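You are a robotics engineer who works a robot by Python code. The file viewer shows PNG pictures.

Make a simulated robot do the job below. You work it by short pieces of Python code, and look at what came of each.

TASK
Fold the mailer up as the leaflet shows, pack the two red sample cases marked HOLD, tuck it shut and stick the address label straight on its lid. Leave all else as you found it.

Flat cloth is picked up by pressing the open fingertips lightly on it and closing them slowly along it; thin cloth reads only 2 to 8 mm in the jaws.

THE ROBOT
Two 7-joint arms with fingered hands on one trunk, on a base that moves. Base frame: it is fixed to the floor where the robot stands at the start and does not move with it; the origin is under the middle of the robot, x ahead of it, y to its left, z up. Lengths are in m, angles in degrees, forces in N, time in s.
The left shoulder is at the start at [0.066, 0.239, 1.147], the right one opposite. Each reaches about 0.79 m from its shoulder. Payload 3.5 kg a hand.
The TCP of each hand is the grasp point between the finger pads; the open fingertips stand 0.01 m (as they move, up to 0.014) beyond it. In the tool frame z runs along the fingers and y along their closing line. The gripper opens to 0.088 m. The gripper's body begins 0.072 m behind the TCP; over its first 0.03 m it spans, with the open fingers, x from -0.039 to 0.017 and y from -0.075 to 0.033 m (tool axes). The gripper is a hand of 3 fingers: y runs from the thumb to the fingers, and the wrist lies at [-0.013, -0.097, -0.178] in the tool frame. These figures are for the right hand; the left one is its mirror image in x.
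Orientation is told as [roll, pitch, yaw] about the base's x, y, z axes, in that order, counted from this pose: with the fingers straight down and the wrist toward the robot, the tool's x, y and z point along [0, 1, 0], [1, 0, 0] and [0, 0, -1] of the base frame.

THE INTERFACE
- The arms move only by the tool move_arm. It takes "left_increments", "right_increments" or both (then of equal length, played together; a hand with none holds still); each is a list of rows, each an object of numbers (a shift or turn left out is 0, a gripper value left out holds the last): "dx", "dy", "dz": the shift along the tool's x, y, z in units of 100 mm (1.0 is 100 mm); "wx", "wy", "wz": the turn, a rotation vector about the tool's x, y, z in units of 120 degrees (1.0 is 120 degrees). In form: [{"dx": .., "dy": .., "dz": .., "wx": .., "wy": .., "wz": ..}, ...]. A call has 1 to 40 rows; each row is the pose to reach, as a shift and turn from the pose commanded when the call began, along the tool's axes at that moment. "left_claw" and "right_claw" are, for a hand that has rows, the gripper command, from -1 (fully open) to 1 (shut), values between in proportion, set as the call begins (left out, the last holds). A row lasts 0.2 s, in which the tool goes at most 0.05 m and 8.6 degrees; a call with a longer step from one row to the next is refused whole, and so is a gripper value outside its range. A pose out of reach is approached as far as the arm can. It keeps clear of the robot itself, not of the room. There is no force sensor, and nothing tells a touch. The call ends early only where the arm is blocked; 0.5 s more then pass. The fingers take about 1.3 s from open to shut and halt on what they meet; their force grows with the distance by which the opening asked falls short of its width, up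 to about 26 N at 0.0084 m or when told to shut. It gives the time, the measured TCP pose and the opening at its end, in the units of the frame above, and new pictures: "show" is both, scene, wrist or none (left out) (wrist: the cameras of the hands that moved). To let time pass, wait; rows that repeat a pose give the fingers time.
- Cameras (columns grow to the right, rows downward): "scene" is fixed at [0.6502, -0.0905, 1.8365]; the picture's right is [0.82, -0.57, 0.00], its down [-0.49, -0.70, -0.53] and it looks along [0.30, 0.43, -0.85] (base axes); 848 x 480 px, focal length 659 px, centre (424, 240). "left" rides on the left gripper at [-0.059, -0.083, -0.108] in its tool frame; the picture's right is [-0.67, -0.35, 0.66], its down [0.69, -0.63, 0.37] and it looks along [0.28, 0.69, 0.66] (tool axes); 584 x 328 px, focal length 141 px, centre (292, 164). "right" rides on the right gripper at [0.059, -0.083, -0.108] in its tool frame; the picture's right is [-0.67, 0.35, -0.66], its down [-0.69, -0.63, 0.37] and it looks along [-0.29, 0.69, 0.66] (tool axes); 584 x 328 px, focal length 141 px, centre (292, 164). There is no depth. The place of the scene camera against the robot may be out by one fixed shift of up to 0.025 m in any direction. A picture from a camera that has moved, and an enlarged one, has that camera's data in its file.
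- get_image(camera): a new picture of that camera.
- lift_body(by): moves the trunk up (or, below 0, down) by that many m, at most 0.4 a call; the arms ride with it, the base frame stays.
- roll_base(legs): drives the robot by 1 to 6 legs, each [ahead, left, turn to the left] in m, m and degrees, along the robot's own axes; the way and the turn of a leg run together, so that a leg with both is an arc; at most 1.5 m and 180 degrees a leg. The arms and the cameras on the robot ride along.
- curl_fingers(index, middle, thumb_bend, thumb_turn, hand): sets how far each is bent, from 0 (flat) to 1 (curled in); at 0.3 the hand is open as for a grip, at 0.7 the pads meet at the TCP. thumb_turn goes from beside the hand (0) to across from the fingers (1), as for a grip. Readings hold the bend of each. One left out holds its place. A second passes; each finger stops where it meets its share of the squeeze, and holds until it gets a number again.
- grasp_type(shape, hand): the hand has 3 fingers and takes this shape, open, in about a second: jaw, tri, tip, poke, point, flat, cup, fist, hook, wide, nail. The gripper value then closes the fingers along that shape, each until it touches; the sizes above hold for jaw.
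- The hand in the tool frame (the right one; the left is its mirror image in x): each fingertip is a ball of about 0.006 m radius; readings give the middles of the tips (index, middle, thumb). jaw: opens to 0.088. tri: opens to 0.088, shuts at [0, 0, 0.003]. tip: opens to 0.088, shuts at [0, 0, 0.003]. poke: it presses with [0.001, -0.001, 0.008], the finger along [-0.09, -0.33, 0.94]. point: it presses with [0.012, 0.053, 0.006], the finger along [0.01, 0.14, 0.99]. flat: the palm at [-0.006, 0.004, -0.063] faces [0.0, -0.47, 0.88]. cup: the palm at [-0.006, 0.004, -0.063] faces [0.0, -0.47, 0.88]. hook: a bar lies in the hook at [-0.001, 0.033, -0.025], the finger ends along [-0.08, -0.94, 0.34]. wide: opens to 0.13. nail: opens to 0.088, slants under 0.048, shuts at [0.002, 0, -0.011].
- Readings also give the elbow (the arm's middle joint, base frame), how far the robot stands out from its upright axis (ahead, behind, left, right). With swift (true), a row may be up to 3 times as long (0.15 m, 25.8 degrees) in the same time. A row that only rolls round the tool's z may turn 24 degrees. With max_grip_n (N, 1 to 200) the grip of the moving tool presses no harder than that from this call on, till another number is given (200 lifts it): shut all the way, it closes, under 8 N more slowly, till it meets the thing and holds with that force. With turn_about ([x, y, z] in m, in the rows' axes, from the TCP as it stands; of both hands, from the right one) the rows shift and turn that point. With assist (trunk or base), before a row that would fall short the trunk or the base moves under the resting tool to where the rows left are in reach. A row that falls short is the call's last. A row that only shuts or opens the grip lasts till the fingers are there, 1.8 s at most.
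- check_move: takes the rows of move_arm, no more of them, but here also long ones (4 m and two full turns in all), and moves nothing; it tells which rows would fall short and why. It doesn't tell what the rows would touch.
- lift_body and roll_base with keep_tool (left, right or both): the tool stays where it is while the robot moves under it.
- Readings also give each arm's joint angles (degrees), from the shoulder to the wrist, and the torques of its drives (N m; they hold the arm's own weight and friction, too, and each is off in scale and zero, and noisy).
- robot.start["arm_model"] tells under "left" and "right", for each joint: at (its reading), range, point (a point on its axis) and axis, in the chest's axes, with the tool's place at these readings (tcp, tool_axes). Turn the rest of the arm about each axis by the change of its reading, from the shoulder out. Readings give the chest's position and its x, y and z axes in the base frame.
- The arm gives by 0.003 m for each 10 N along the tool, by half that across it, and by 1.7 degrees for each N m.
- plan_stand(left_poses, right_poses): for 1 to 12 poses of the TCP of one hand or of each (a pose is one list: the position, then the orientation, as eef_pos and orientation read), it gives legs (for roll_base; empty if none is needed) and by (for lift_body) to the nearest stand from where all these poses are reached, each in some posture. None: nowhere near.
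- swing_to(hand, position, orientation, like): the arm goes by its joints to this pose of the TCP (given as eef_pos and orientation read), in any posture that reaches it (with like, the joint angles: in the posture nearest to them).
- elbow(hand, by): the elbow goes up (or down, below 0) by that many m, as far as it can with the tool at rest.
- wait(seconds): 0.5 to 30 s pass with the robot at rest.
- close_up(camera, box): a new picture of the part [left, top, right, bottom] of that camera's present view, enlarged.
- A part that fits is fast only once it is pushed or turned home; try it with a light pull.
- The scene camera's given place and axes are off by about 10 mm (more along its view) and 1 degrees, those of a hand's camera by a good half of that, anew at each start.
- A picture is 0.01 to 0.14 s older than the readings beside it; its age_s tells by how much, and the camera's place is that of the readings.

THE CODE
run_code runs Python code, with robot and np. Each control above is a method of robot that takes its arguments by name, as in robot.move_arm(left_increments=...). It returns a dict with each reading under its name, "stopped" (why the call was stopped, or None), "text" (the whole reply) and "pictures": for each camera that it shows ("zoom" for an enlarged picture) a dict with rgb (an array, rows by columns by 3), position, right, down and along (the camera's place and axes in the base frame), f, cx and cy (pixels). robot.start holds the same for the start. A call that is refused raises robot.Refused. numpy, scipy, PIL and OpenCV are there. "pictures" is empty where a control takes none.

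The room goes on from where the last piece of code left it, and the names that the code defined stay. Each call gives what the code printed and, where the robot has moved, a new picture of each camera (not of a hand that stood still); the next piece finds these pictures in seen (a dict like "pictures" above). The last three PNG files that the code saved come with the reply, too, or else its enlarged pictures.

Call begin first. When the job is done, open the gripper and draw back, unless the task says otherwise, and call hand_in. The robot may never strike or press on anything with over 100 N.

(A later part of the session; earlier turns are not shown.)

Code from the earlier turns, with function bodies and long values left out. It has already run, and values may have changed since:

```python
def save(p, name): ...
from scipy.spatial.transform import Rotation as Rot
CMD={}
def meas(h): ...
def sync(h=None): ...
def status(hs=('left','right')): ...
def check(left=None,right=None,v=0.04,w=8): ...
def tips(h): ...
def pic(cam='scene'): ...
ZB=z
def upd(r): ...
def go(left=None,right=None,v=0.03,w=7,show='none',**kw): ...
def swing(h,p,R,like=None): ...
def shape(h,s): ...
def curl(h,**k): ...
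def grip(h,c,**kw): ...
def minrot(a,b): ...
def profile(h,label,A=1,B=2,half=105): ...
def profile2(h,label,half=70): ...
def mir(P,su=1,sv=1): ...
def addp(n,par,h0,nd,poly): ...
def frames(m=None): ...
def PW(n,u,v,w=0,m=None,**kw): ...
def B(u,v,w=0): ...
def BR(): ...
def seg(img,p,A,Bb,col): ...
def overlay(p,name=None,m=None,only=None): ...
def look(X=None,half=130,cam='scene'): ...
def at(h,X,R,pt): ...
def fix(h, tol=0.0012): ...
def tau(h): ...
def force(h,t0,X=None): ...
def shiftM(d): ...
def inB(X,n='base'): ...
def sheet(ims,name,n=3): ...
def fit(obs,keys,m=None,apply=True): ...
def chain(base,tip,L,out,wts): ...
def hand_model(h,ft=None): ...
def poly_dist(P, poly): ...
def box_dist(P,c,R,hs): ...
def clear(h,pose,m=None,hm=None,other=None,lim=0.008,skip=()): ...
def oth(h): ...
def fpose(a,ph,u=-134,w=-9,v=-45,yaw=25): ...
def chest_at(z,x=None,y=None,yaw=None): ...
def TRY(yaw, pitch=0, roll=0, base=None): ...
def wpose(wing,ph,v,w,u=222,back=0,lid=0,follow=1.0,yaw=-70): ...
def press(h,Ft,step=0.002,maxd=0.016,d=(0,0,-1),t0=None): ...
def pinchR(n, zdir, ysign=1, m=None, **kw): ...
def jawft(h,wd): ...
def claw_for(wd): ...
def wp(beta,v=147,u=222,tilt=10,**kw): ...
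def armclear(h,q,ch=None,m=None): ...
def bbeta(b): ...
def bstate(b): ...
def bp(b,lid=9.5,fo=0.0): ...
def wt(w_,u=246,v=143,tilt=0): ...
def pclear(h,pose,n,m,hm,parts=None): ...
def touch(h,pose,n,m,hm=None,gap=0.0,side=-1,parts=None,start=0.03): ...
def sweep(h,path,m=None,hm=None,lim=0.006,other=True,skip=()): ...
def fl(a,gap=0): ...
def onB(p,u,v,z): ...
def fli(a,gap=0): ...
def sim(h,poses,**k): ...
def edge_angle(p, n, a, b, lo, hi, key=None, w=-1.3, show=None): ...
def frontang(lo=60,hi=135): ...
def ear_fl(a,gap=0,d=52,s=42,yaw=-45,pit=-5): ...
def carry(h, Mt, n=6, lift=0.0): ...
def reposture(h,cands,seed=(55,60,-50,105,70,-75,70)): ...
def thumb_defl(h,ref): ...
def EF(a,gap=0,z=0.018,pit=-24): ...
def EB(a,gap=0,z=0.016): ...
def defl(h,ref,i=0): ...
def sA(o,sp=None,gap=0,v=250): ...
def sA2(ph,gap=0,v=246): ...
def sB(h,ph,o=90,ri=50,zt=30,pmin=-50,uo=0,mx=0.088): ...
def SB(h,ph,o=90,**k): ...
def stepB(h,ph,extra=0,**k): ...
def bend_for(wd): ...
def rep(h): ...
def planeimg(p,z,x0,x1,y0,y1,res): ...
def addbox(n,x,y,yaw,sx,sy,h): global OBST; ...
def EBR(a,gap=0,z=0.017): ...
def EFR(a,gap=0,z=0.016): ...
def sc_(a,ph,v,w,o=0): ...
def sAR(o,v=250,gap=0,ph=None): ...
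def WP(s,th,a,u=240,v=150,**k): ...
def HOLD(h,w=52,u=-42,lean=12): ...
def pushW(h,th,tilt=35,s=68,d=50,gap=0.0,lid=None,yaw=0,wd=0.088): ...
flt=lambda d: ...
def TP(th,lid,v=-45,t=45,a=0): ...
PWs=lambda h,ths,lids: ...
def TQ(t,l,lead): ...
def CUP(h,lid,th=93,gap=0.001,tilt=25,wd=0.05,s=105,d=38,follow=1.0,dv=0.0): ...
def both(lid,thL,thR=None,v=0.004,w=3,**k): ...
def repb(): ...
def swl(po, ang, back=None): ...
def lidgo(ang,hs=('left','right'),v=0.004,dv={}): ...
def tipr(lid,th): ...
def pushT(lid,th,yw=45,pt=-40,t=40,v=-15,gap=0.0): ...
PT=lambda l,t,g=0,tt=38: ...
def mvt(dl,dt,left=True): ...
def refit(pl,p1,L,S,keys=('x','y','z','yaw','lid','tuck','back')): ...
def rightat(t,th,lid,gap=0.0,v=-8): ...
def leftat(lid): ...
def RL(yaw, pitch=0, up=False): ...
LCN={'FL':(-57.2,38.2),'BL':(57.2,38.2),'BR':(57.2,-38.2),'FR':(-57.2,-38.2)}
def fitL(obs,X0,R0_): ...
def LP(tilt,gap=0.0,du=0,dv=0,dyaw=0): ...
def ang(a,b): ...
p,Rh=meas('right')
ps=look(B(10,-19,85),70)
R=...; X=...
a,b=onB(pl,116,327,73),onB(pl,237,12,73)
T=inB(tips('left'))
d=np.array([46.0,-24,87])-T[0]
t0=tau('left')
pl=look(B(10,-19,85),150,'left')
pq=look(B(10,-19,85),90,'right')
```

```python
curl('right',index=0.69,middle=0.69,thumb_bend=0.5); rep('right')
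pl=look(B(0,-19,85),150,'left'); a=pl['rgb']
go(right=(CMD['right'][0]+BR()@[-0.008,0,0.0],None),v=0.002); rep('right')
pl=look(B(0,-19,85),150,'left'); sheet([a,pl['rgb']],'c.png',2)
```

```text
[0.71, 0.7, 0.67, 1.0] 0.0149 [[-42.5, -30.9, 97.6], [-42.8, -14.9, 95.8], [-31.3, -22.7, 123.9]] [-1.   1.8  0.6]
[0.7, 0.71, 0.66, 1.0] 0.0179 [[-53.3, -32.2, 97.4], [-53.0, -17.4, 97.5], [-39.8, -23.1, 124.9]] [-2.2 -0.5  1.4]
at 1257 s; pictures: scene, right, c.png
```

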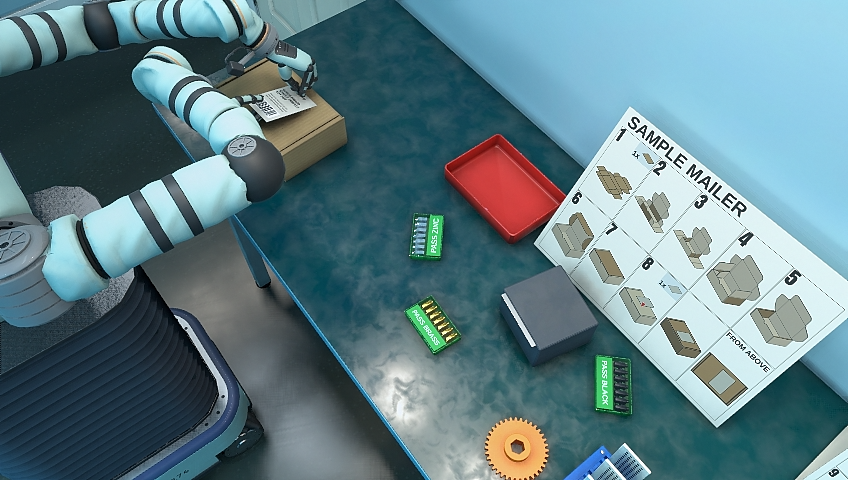

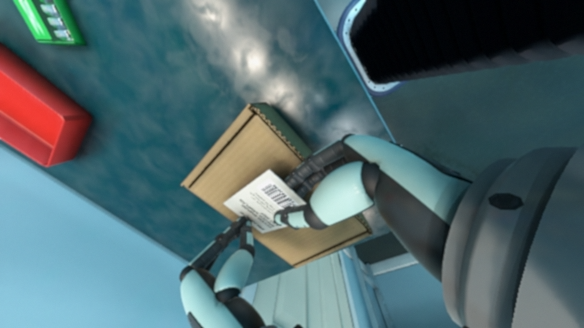

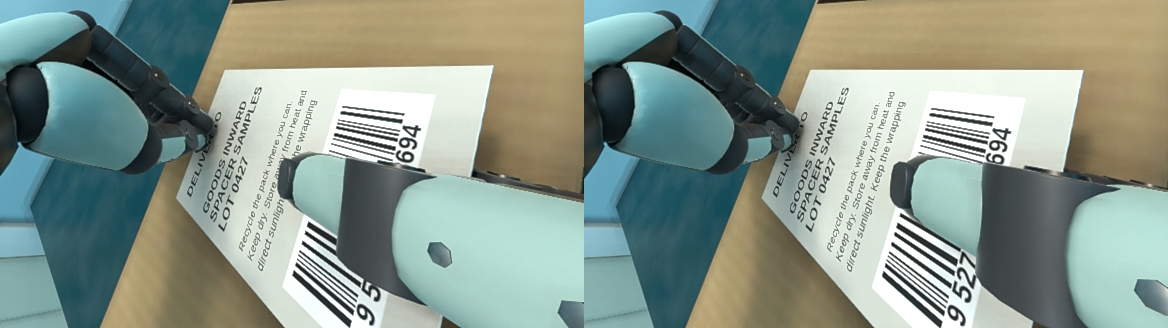

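```python
go(right=(CMD['right'][0]+BR()@[-0.008,0,-0.002],None),v=0.0015); rep('right')
go(right=(CMD['right'][0]+BR()@[-0.012,0,0.002],None),v=0.002); rep('right'); rep('left')
pl=look(B(0,-19,75),150,'left'); save(pl,'c.png')
pq=look(B(0,-19,75),90,'right'); save(pq,'a.png')
ps=look(B(10,-19,75),70); save(ps,'b.png')
```

```text
[0.7, 0.71, 0.66, 1.0] 0.0184 [[-60.7, -32.2, 93.0], [-59.9, -16.5, 94.3], [-47.4, -22.6, 121.6]] [-1.8 -0.   0.1]
[0.69, 0.69, 0.54, 1.0] 0.0208 [[-72.7, -33.7, 94.4], [-71.6, -18.7, 93.9], [-58.7, -23.9, 126.3]] [-0.7 -1.1  0.2]
[0.71, 0.72, 0.71, 1.0] 0.0002 [[46.8, -25.4, 79.1], [55.0, -14.3, 79.2], [47.2, -18.4, 79.1]] [-0.5  0.5  1.9]
at 1261 s; pictures: scene, right, c.png, a.png, b.png
```

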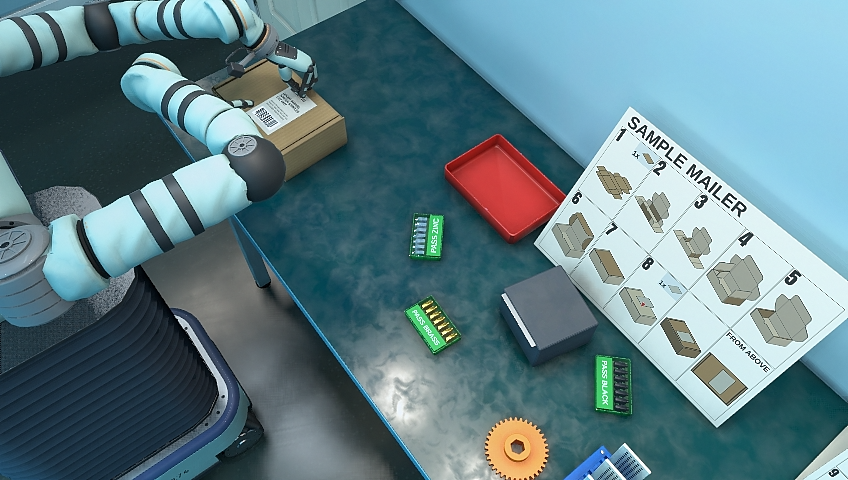

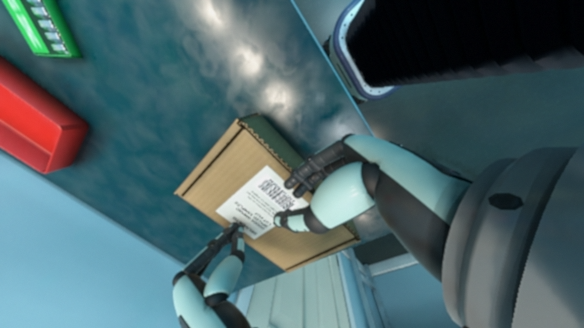

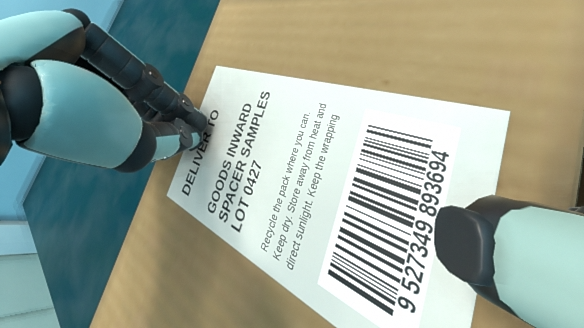

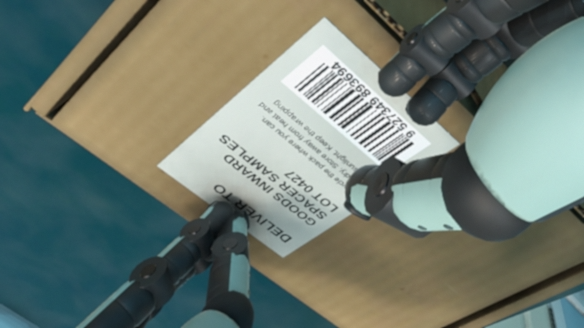

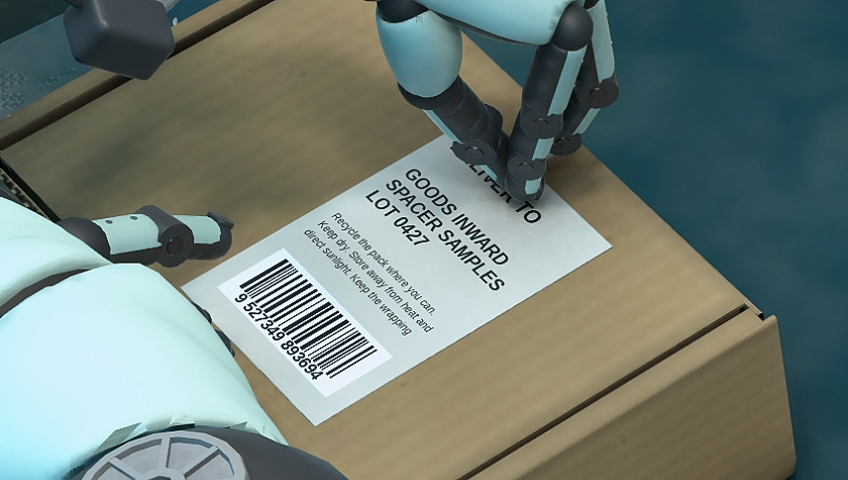

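```python
FL,FR,BRc=onB(ps,181,287,74),onB(ps,316,425,74),onB(ps,612,246,74); print(FL,FR,BRc,ang(FR,BRc),ang(FR,FL)-90,(FL+BRc)/2)
a,b=onB(ps,471,478,74),onB(ps,744,305,74); print('lid right',a,b,ang(a,b))
wayR=[(CMD['right'][0]+BR()@[-0.015,0,0.03],CMD['right'][1]),(np.array([0.88,0.62,1.0]),RL(5,20))]
print(sweep('right',wayR,lim=0.02)); mg,Q=sim('right',wayR); print(check(right=wayR))
```

```text
[-58.7  15.7  74. ] [-58.6 -60.3  74. ] [ 55.3 -59.8  74. ] 0.2515162927052507 0.07538914006273956 [ -1.7  -22.05  74.  ]
lid right [ -34.6 -109.4   74. ] [  71.9 -107.6   74. ] 0.9682871795413189
{'index>front': (19.2, 0), 'middle>front': (13.3, 0), 'middleTip>front': (19.9, 0), 'middle>lid': (15.9, 0), 'middleTip>lid': (19.6, 0), 'middle>tuck': (16.1, 0), 'thumb>other': (11.5, 1), 'thumbTip>other': (10.8, 1)}
right worst margin 11 at pose 1 [103.  66. -74. 133. 100. -99. -62.] end [103.  66. -74. 133. 100. -99. -62.]
every row is in reach
right fingertips at the last pose, as now bent (base frame): [[0.88, 0.614, 0.993], [0.879, 0.629, 0.993], [0.891, 0.624, 1.026]]
at 1261 s; pictures: scene
```

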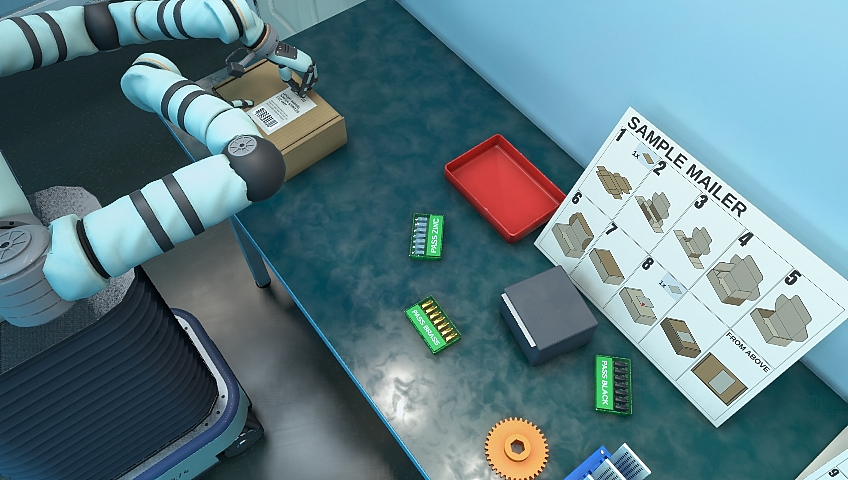

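```python
wayR=[(CMD['right'][0]+BR()@[-0.015,-0.01,0.012],CMD['right'][1]),(CMD['right'][0]+BR()@[-0.015,-0.09,0.025],CMD['right'][1]),(np.array([0.90,0.58,0.99]),RL(10,20))]
sw=sweep('right',wayR,lim=0.02); print(sw); mg,Q=sim('right',wayR); assert mg>3
go(right=wayR[:2],v=0.01,w=4); go(right=wayR[2],v=0.02,w=4)
h='left'; Rp_=CMD[h][1]; off=tips(h).mean(0)-meas(h)[0]; off[2]=0
def dab(u,v,F=11):
    go(left=(np.r_[CMD[h][0][:2],ZB+0.094],None),v=0.005)
    go(left=(B(u,v,92)-off,None),v=0.012); fix(h,0.001)
    go(left=(B(u,v,84)-off,None),v=0.004)
    press(h,F,step=0.003,maxd=0.012); upd(robot.wait(seconds=0.8))
dab(-1,-21,13)
ps=look(B(10,-19,75),80); save(ps,'b.png')
```

```text
{'index>front': (17.7, 0), 'indexTip>front': (18.4, 0), 'middle>front': (12.8, 0), 'middleTip>front': (17.9, 0), 'index>lid': (19.0, 0), 'indexTip>lid': (18.7, 0), 'middle>lid': (15.4, 0), 'middleTip>lid': (17.9, 0), 'index>tuck': (19.4, 0), 'indexTip>tuck': (19.2, 0), 'middle>tuck': (15.6, 0), 'middleTip>tuck': (18.5, 0)}
right worst margin 12 at pose 2 [ 97.  69. -74. 132.  94. -93. -71.] end [ 95.  76. -71. 131.  95. -89. -80.]
left pressed 12.0 F [-0.1  0.4  7. ] err [1.8 0.8 4.8] tips [[-2.0, -26.4, 74.5], [6.2, -15.3, 74.6], [-1.7, -19.5, 74.5]]
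at 1273 s; pictures: scene, right, left, b.png
```

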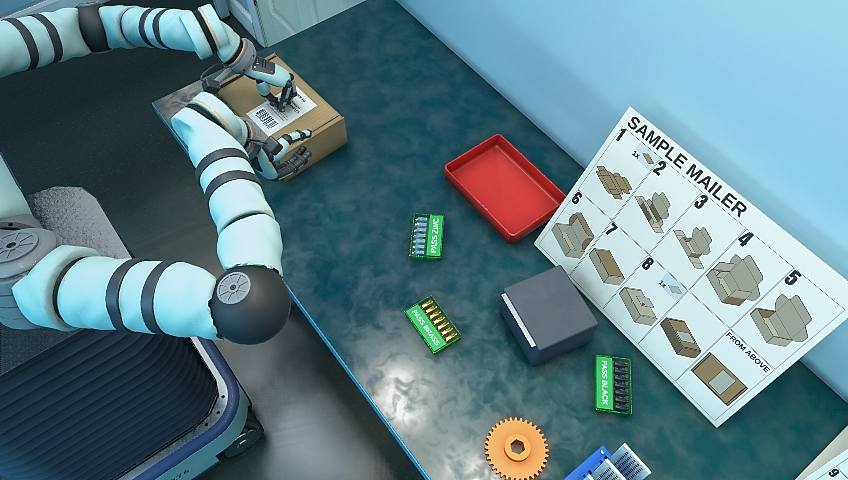

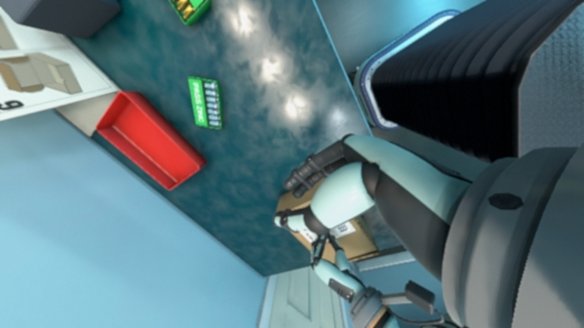

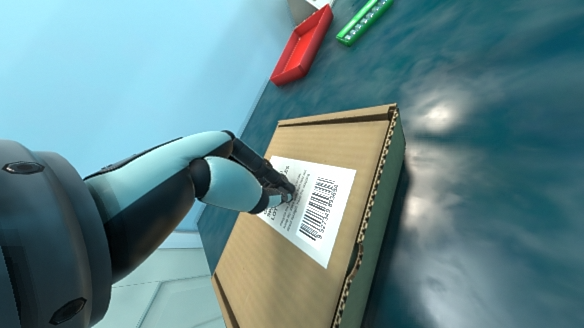

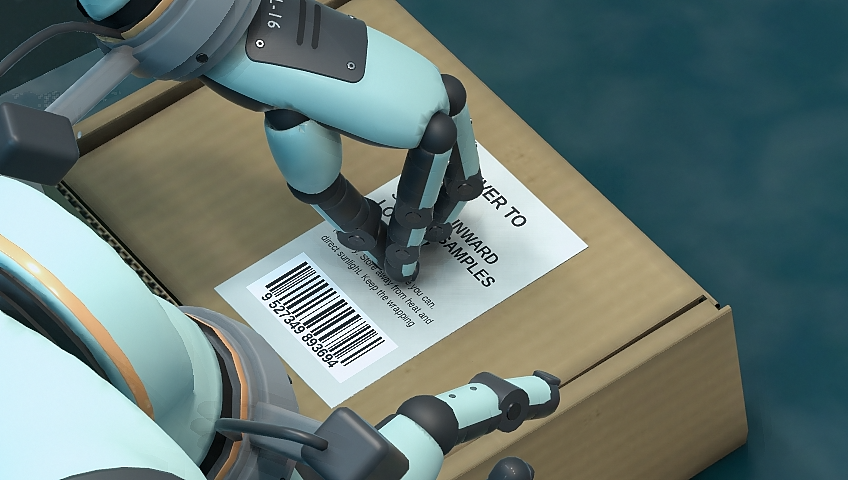

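```python
t0=press(h,6,step=0.002,maxd=0.004); upd(robot.wait(seconds=1)); rep(h)
go(right=(np.array([0.90,0.50,1.0]),RL(10,20)),v=0.02)
def dab(u,v,zc):
    go(left=(np.r_[CMD[h][0][:2],ZB+0.090],None),v=0.005)
    go(left=(B(u,v,89)-off,None),v=0.012); fix(h,0.001)
    t0=tau(h); go(left=(B(u,v,zc)-off,None),v=0.004)
    press(h,10,step=0.002,maxd=0.010,t0=t0); upd(robot.wait(seconds=0.8))
for u,v,zc in ((-42,-45,75),(-42,3,75),(40,3,79),(40,-45,79)): dab(u,v,zc)
go(left=(np.r_[CMD[h][0][:2],ZB+0.10],None),v=0.005)
go(left=(B(20,90,140),TRY(-45,-10)),v=0.015,w=4)
ps=look(B(0,0,72),100); save(ps,'b.png')
```

```text
left pressed 2.0 F [-1.4  1.6  6.6] err [1.7 0.7 6.7] tips [[-2.1, -26.5, 74.4], [6.0, -15.4, 74.5], [-1.8, -19.6, 74.4]]
[0.71, 0.72, 0.71, 1.0] 0.0002 [[-2.1, -26.5, 74.4], [6.0, -15.4, 74.5], [-1.8, -19.6, 74.4]] [1.7 0.7 6.7]
left pressed 4.0 F [-0.4  3.5 11.5] err [-1.9  2.   4.5] tips [[-47.6, -47.6, 73.2], [-37.4, -37.8, 72.2], [-46.9, -40.8, 73.8]]
left pressed 2.0 F [ 0.3  1.1 11. ] err [ 0.3 -1.3  2.5] tips [[-45.8, -3.1, 73.2], [-35.5, 6.7, 72.2], [-44.6, 2.6, 74.3]]
left pressed 6.0 F [-2.2  2.3 11.4] err [1.8 1.3 5.4] tips [[38.0, -0.7, 76.1], [48.3, 9.1, 75.1], [38.5, 5.6, 77.3]]
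left pressed 6.0 F [-2.5  3.  11.7] err [-1.6  0.5  6.3] tips [[34.5, -49.1, 77.0], [44.8, -39.4, 76.0], [35.1, -43.4, 78.1]]
at 1305 s; pictures: scene, right, left, b.png
```

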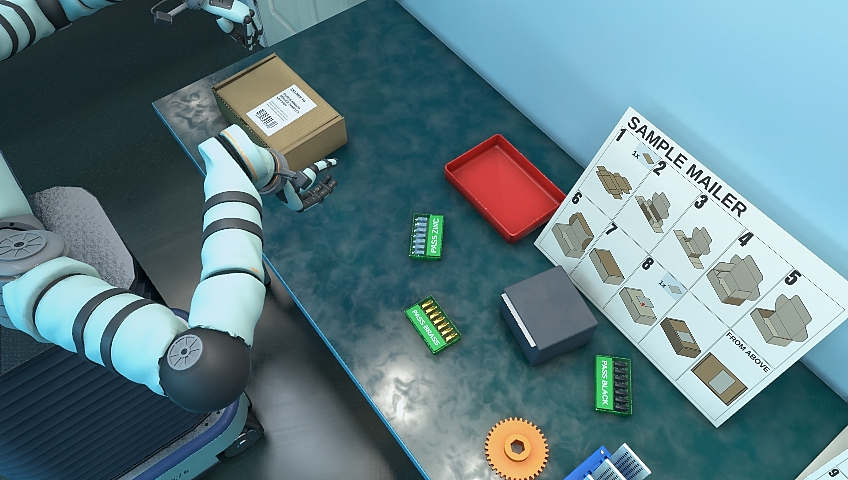

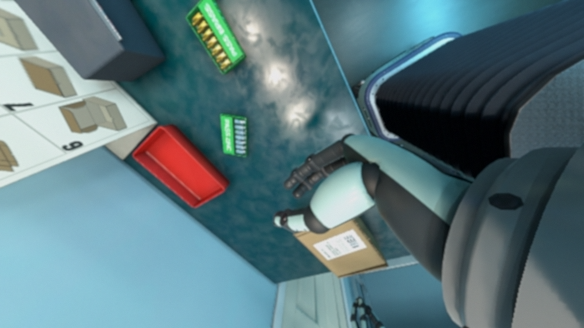

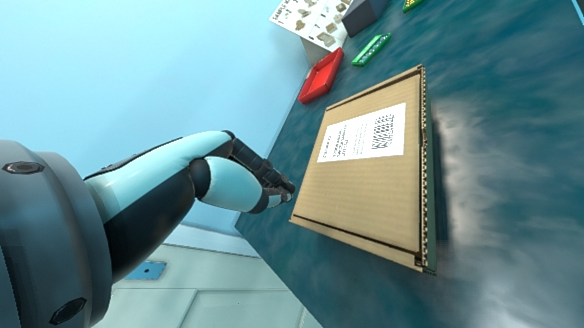

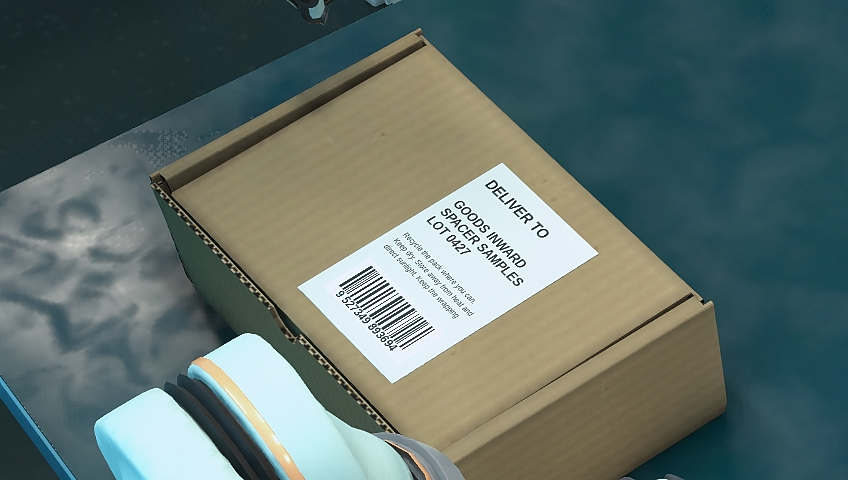

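```python
ref=look(B(0,-20,72),75)
go(left=(B(0,-24,92)-off,Rp_),v=0.012,w=4); fix(h,0.001)
t0=tau(h); go(left=(B(0,-24,79)-off,None),v=0.004)
press(h,3.5,step=0.0015,maxd=0.006,t0=t0)
go(left=(CMD[h][0]+BR()@[0,0.010,0],None),v=0.002); rep(h); print(force(h,t0))
go(left=(np.r_[CMD[h][0][:2],ZB+0.10],None),v=0.005)
go(left=(B(20,110,150),TRY(-45,-10)),v=0.015,w=4)
now=look(B(0,-20,72),75)
d=np.abs(ref['rgb'].astype(int)-now['rgb'].astype(int)).clip(0,85).astype(np.uint8)*3
sheet([now['rgb'],d],'a.png',1)
```

```text
left pressed 3.0 F [-0.6  1.5  6.9] err [-0.3 -0.5  2.5] tips [[-4.3, -29.3, 76.2], [6.0, -19.5, 75.2], [-3.7, -23.6, 77.3]]
[0.71, 0.72, 0.72, 1.0] 0.0002 [[-5.2, -20.8, 74.2], [5.1, -11.0, 73.2], [-3.5, -15.7, 75.1]] [-1.1 -2.1  0.5]
[ 0.866  -1.3286  2.9441]
at 1315 s; pictures: scene, left, a.png
```

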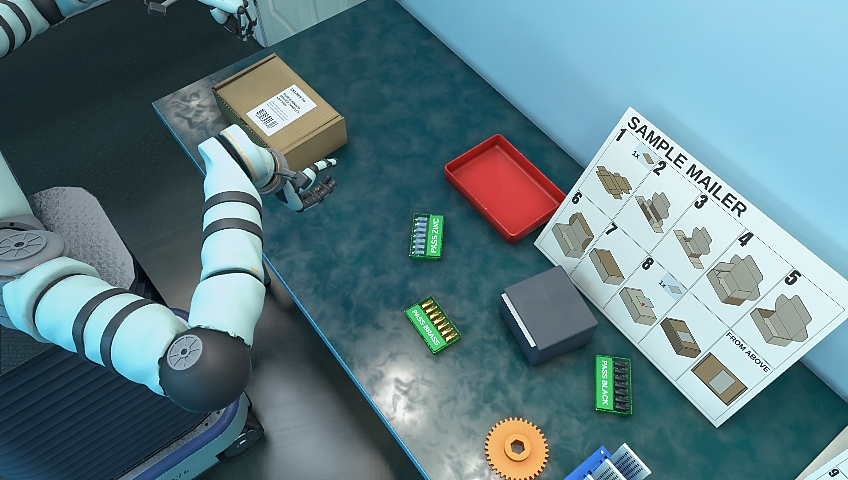

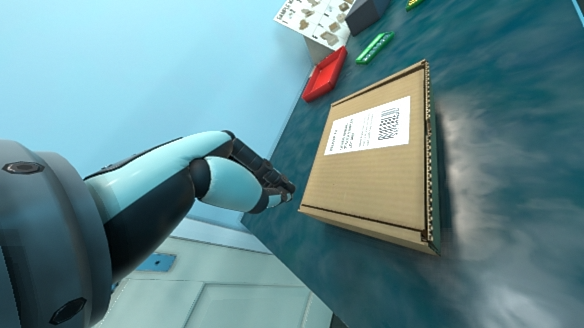

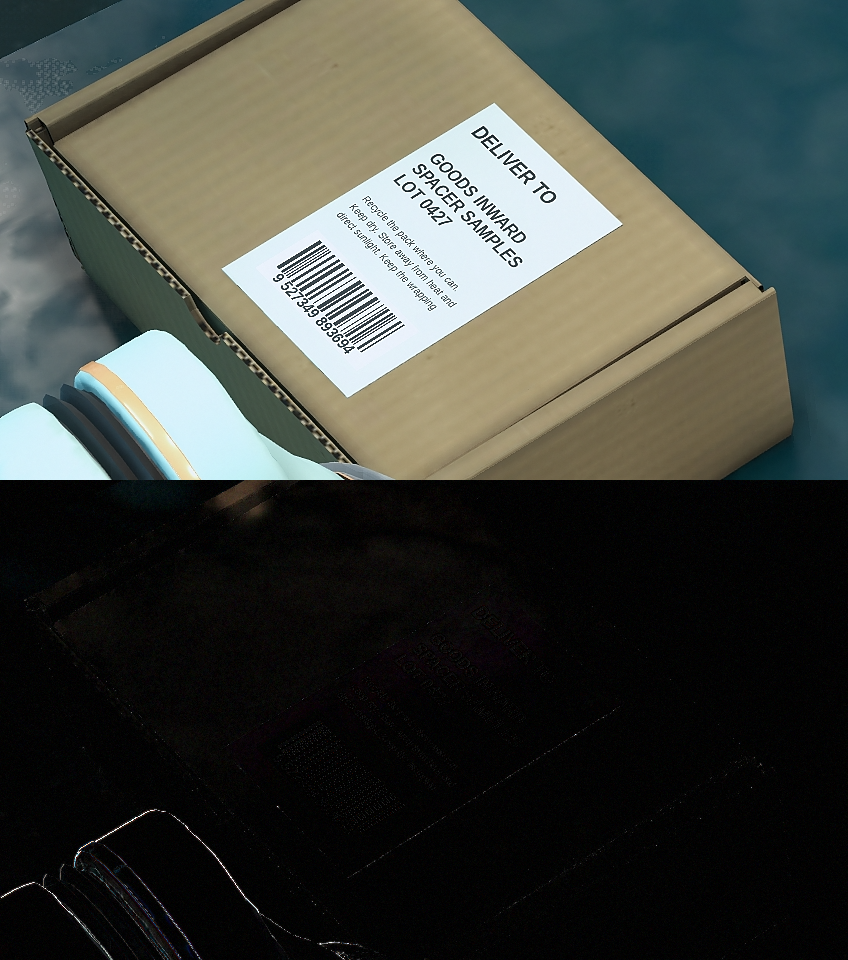

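```python
wl=(B(-30,190,230),TRY(-45,-15)); print(sweep('left',[wl],lim=0.03)); sim('left',[wl])
go(left=wl,v=0.025,left_claw=-1,max_grip_n=200)
shape('right','jaw')
go(right=(np.array([0.92,0.50,1.05]),RL(10,20)),v=0.02,right_claw=-1)
upd(robot.roll_base(legs=[[-0.22,0,0]])); sync()
upd(robot.wait(seconds=10)); status()
now=pic('scene'); st0=robot.start['pictures']['scene']
sheet([st0['rgb'],now['rgb']],'a.png',1)
fin=look(B(0,0,60),105); save(fin,'b.png')
pl=look(B(0,0,50),60,'left'); prr=look(B(0,0,50),45,'right'); sheet([pl['rgb'],prr['rgb']],'c.png',2)
```

```text
{}
left worst margin 30 at pose 0 [ 50.  72.  -9. 114. 109. -80.  27.] end [ 50.  72.  -9. 114. 109. -80.  27.]
left pos [0.6771 0.9883 1.0349] ori [0.1, -15.3, -40.4] w 0.0867 err mm [-0.2 -0.1  0.3] deg [-0.1 -0.1 -0.1] 
   q [48.6, 71.6, -6.7, 115.8, 108.5, -81.3, 28.6] elbow [0.3841, 1.247, 1.0339]
right pos [0.6928 0.4946 1.0512] ori [0.2, 69.9, -170.4] w 0.086 err mm [-0.3  0.   0.3] deg [0.  0.  0.2] 
   q [92.4, 89.7, -60.2, 125.7, 108.8, -87.6, -100.8] elbow [0.3883, 0.2526, 1.1737]
at 1331 s; pictures: scene, right, left, a.png, b.png, c.png
```

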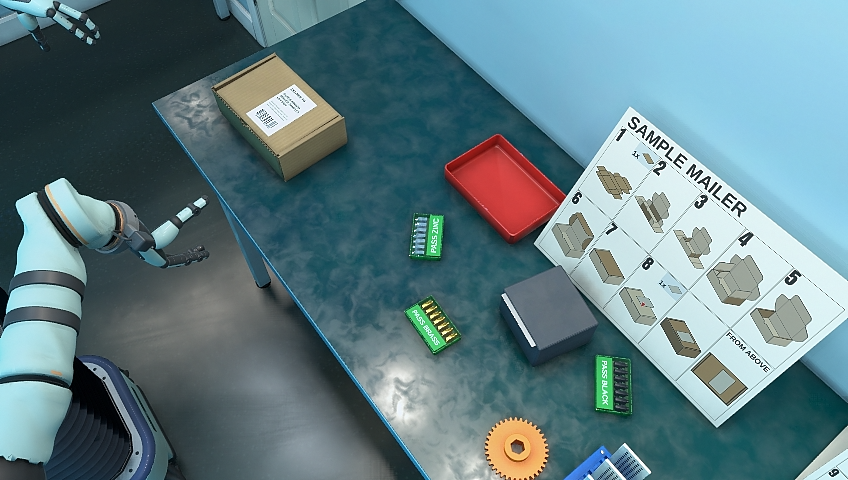

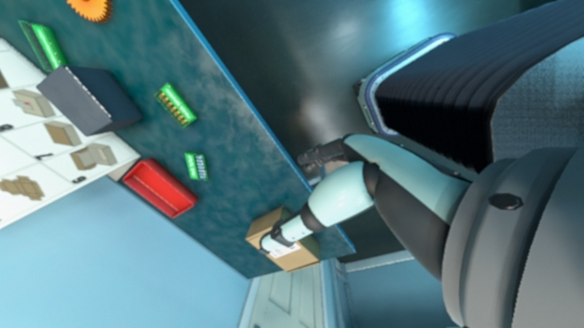

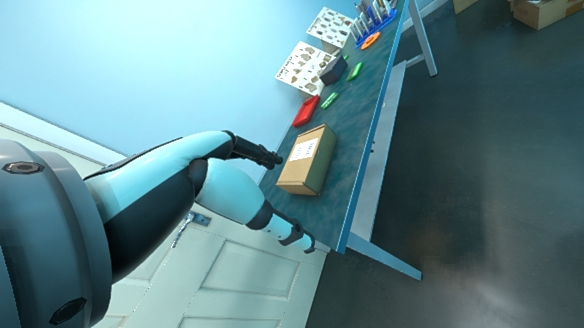

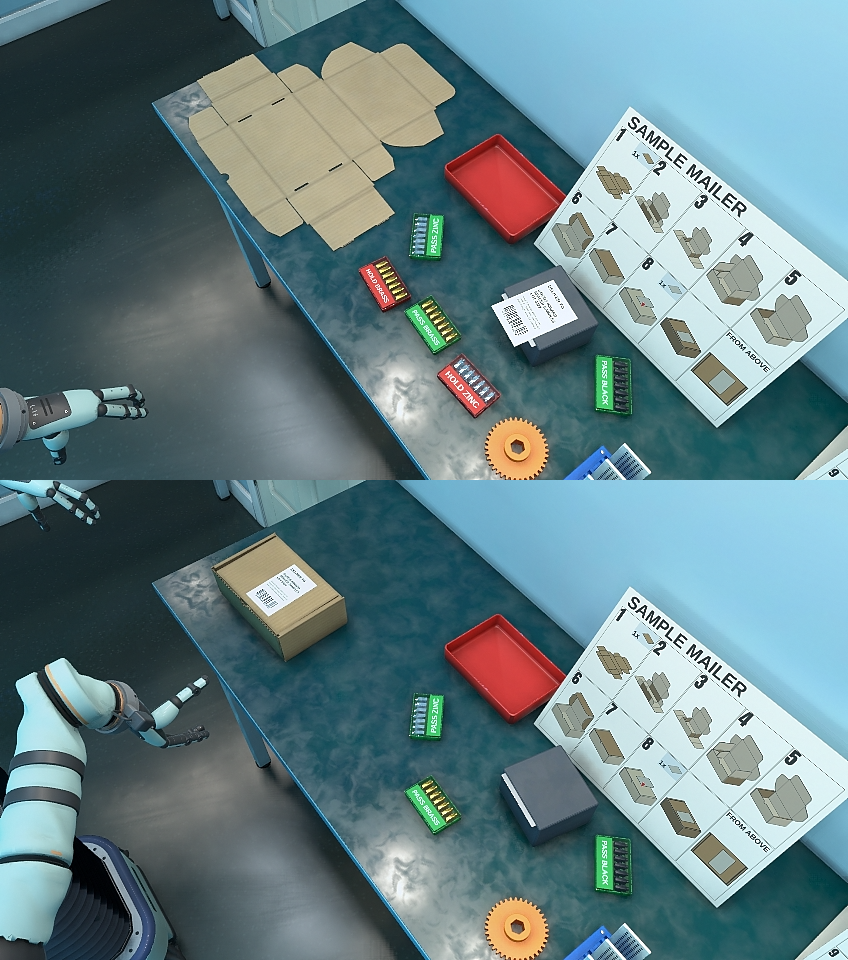

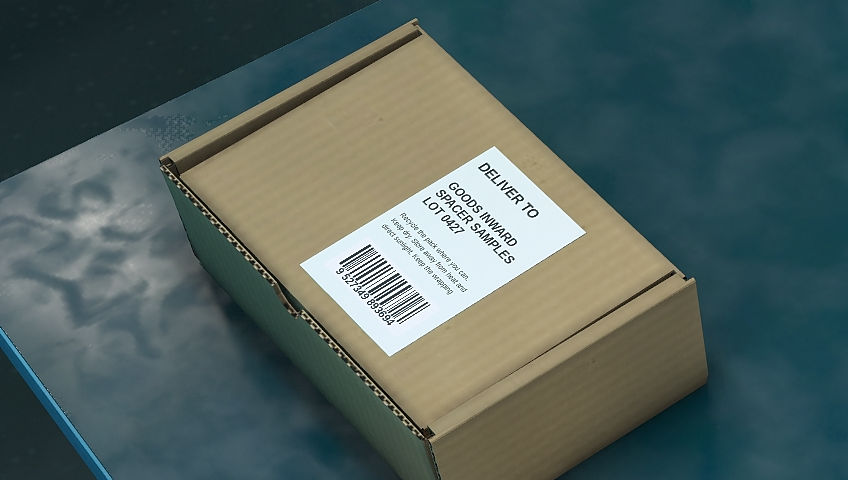

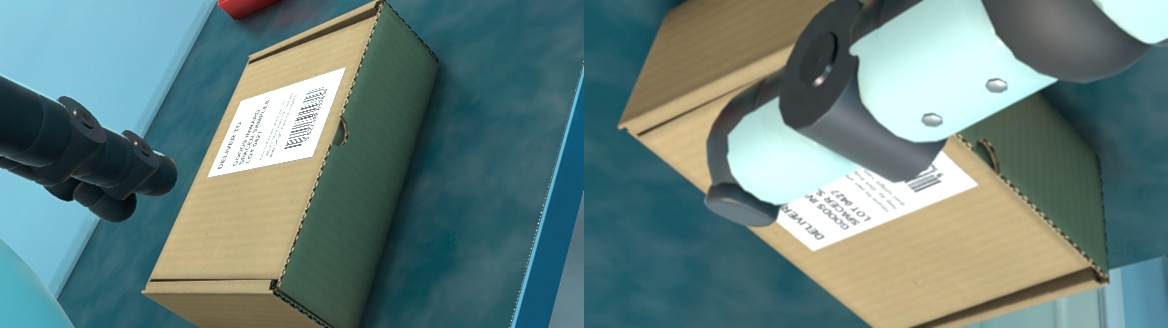

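Request:
hand_in()

```text
Handed in.
```

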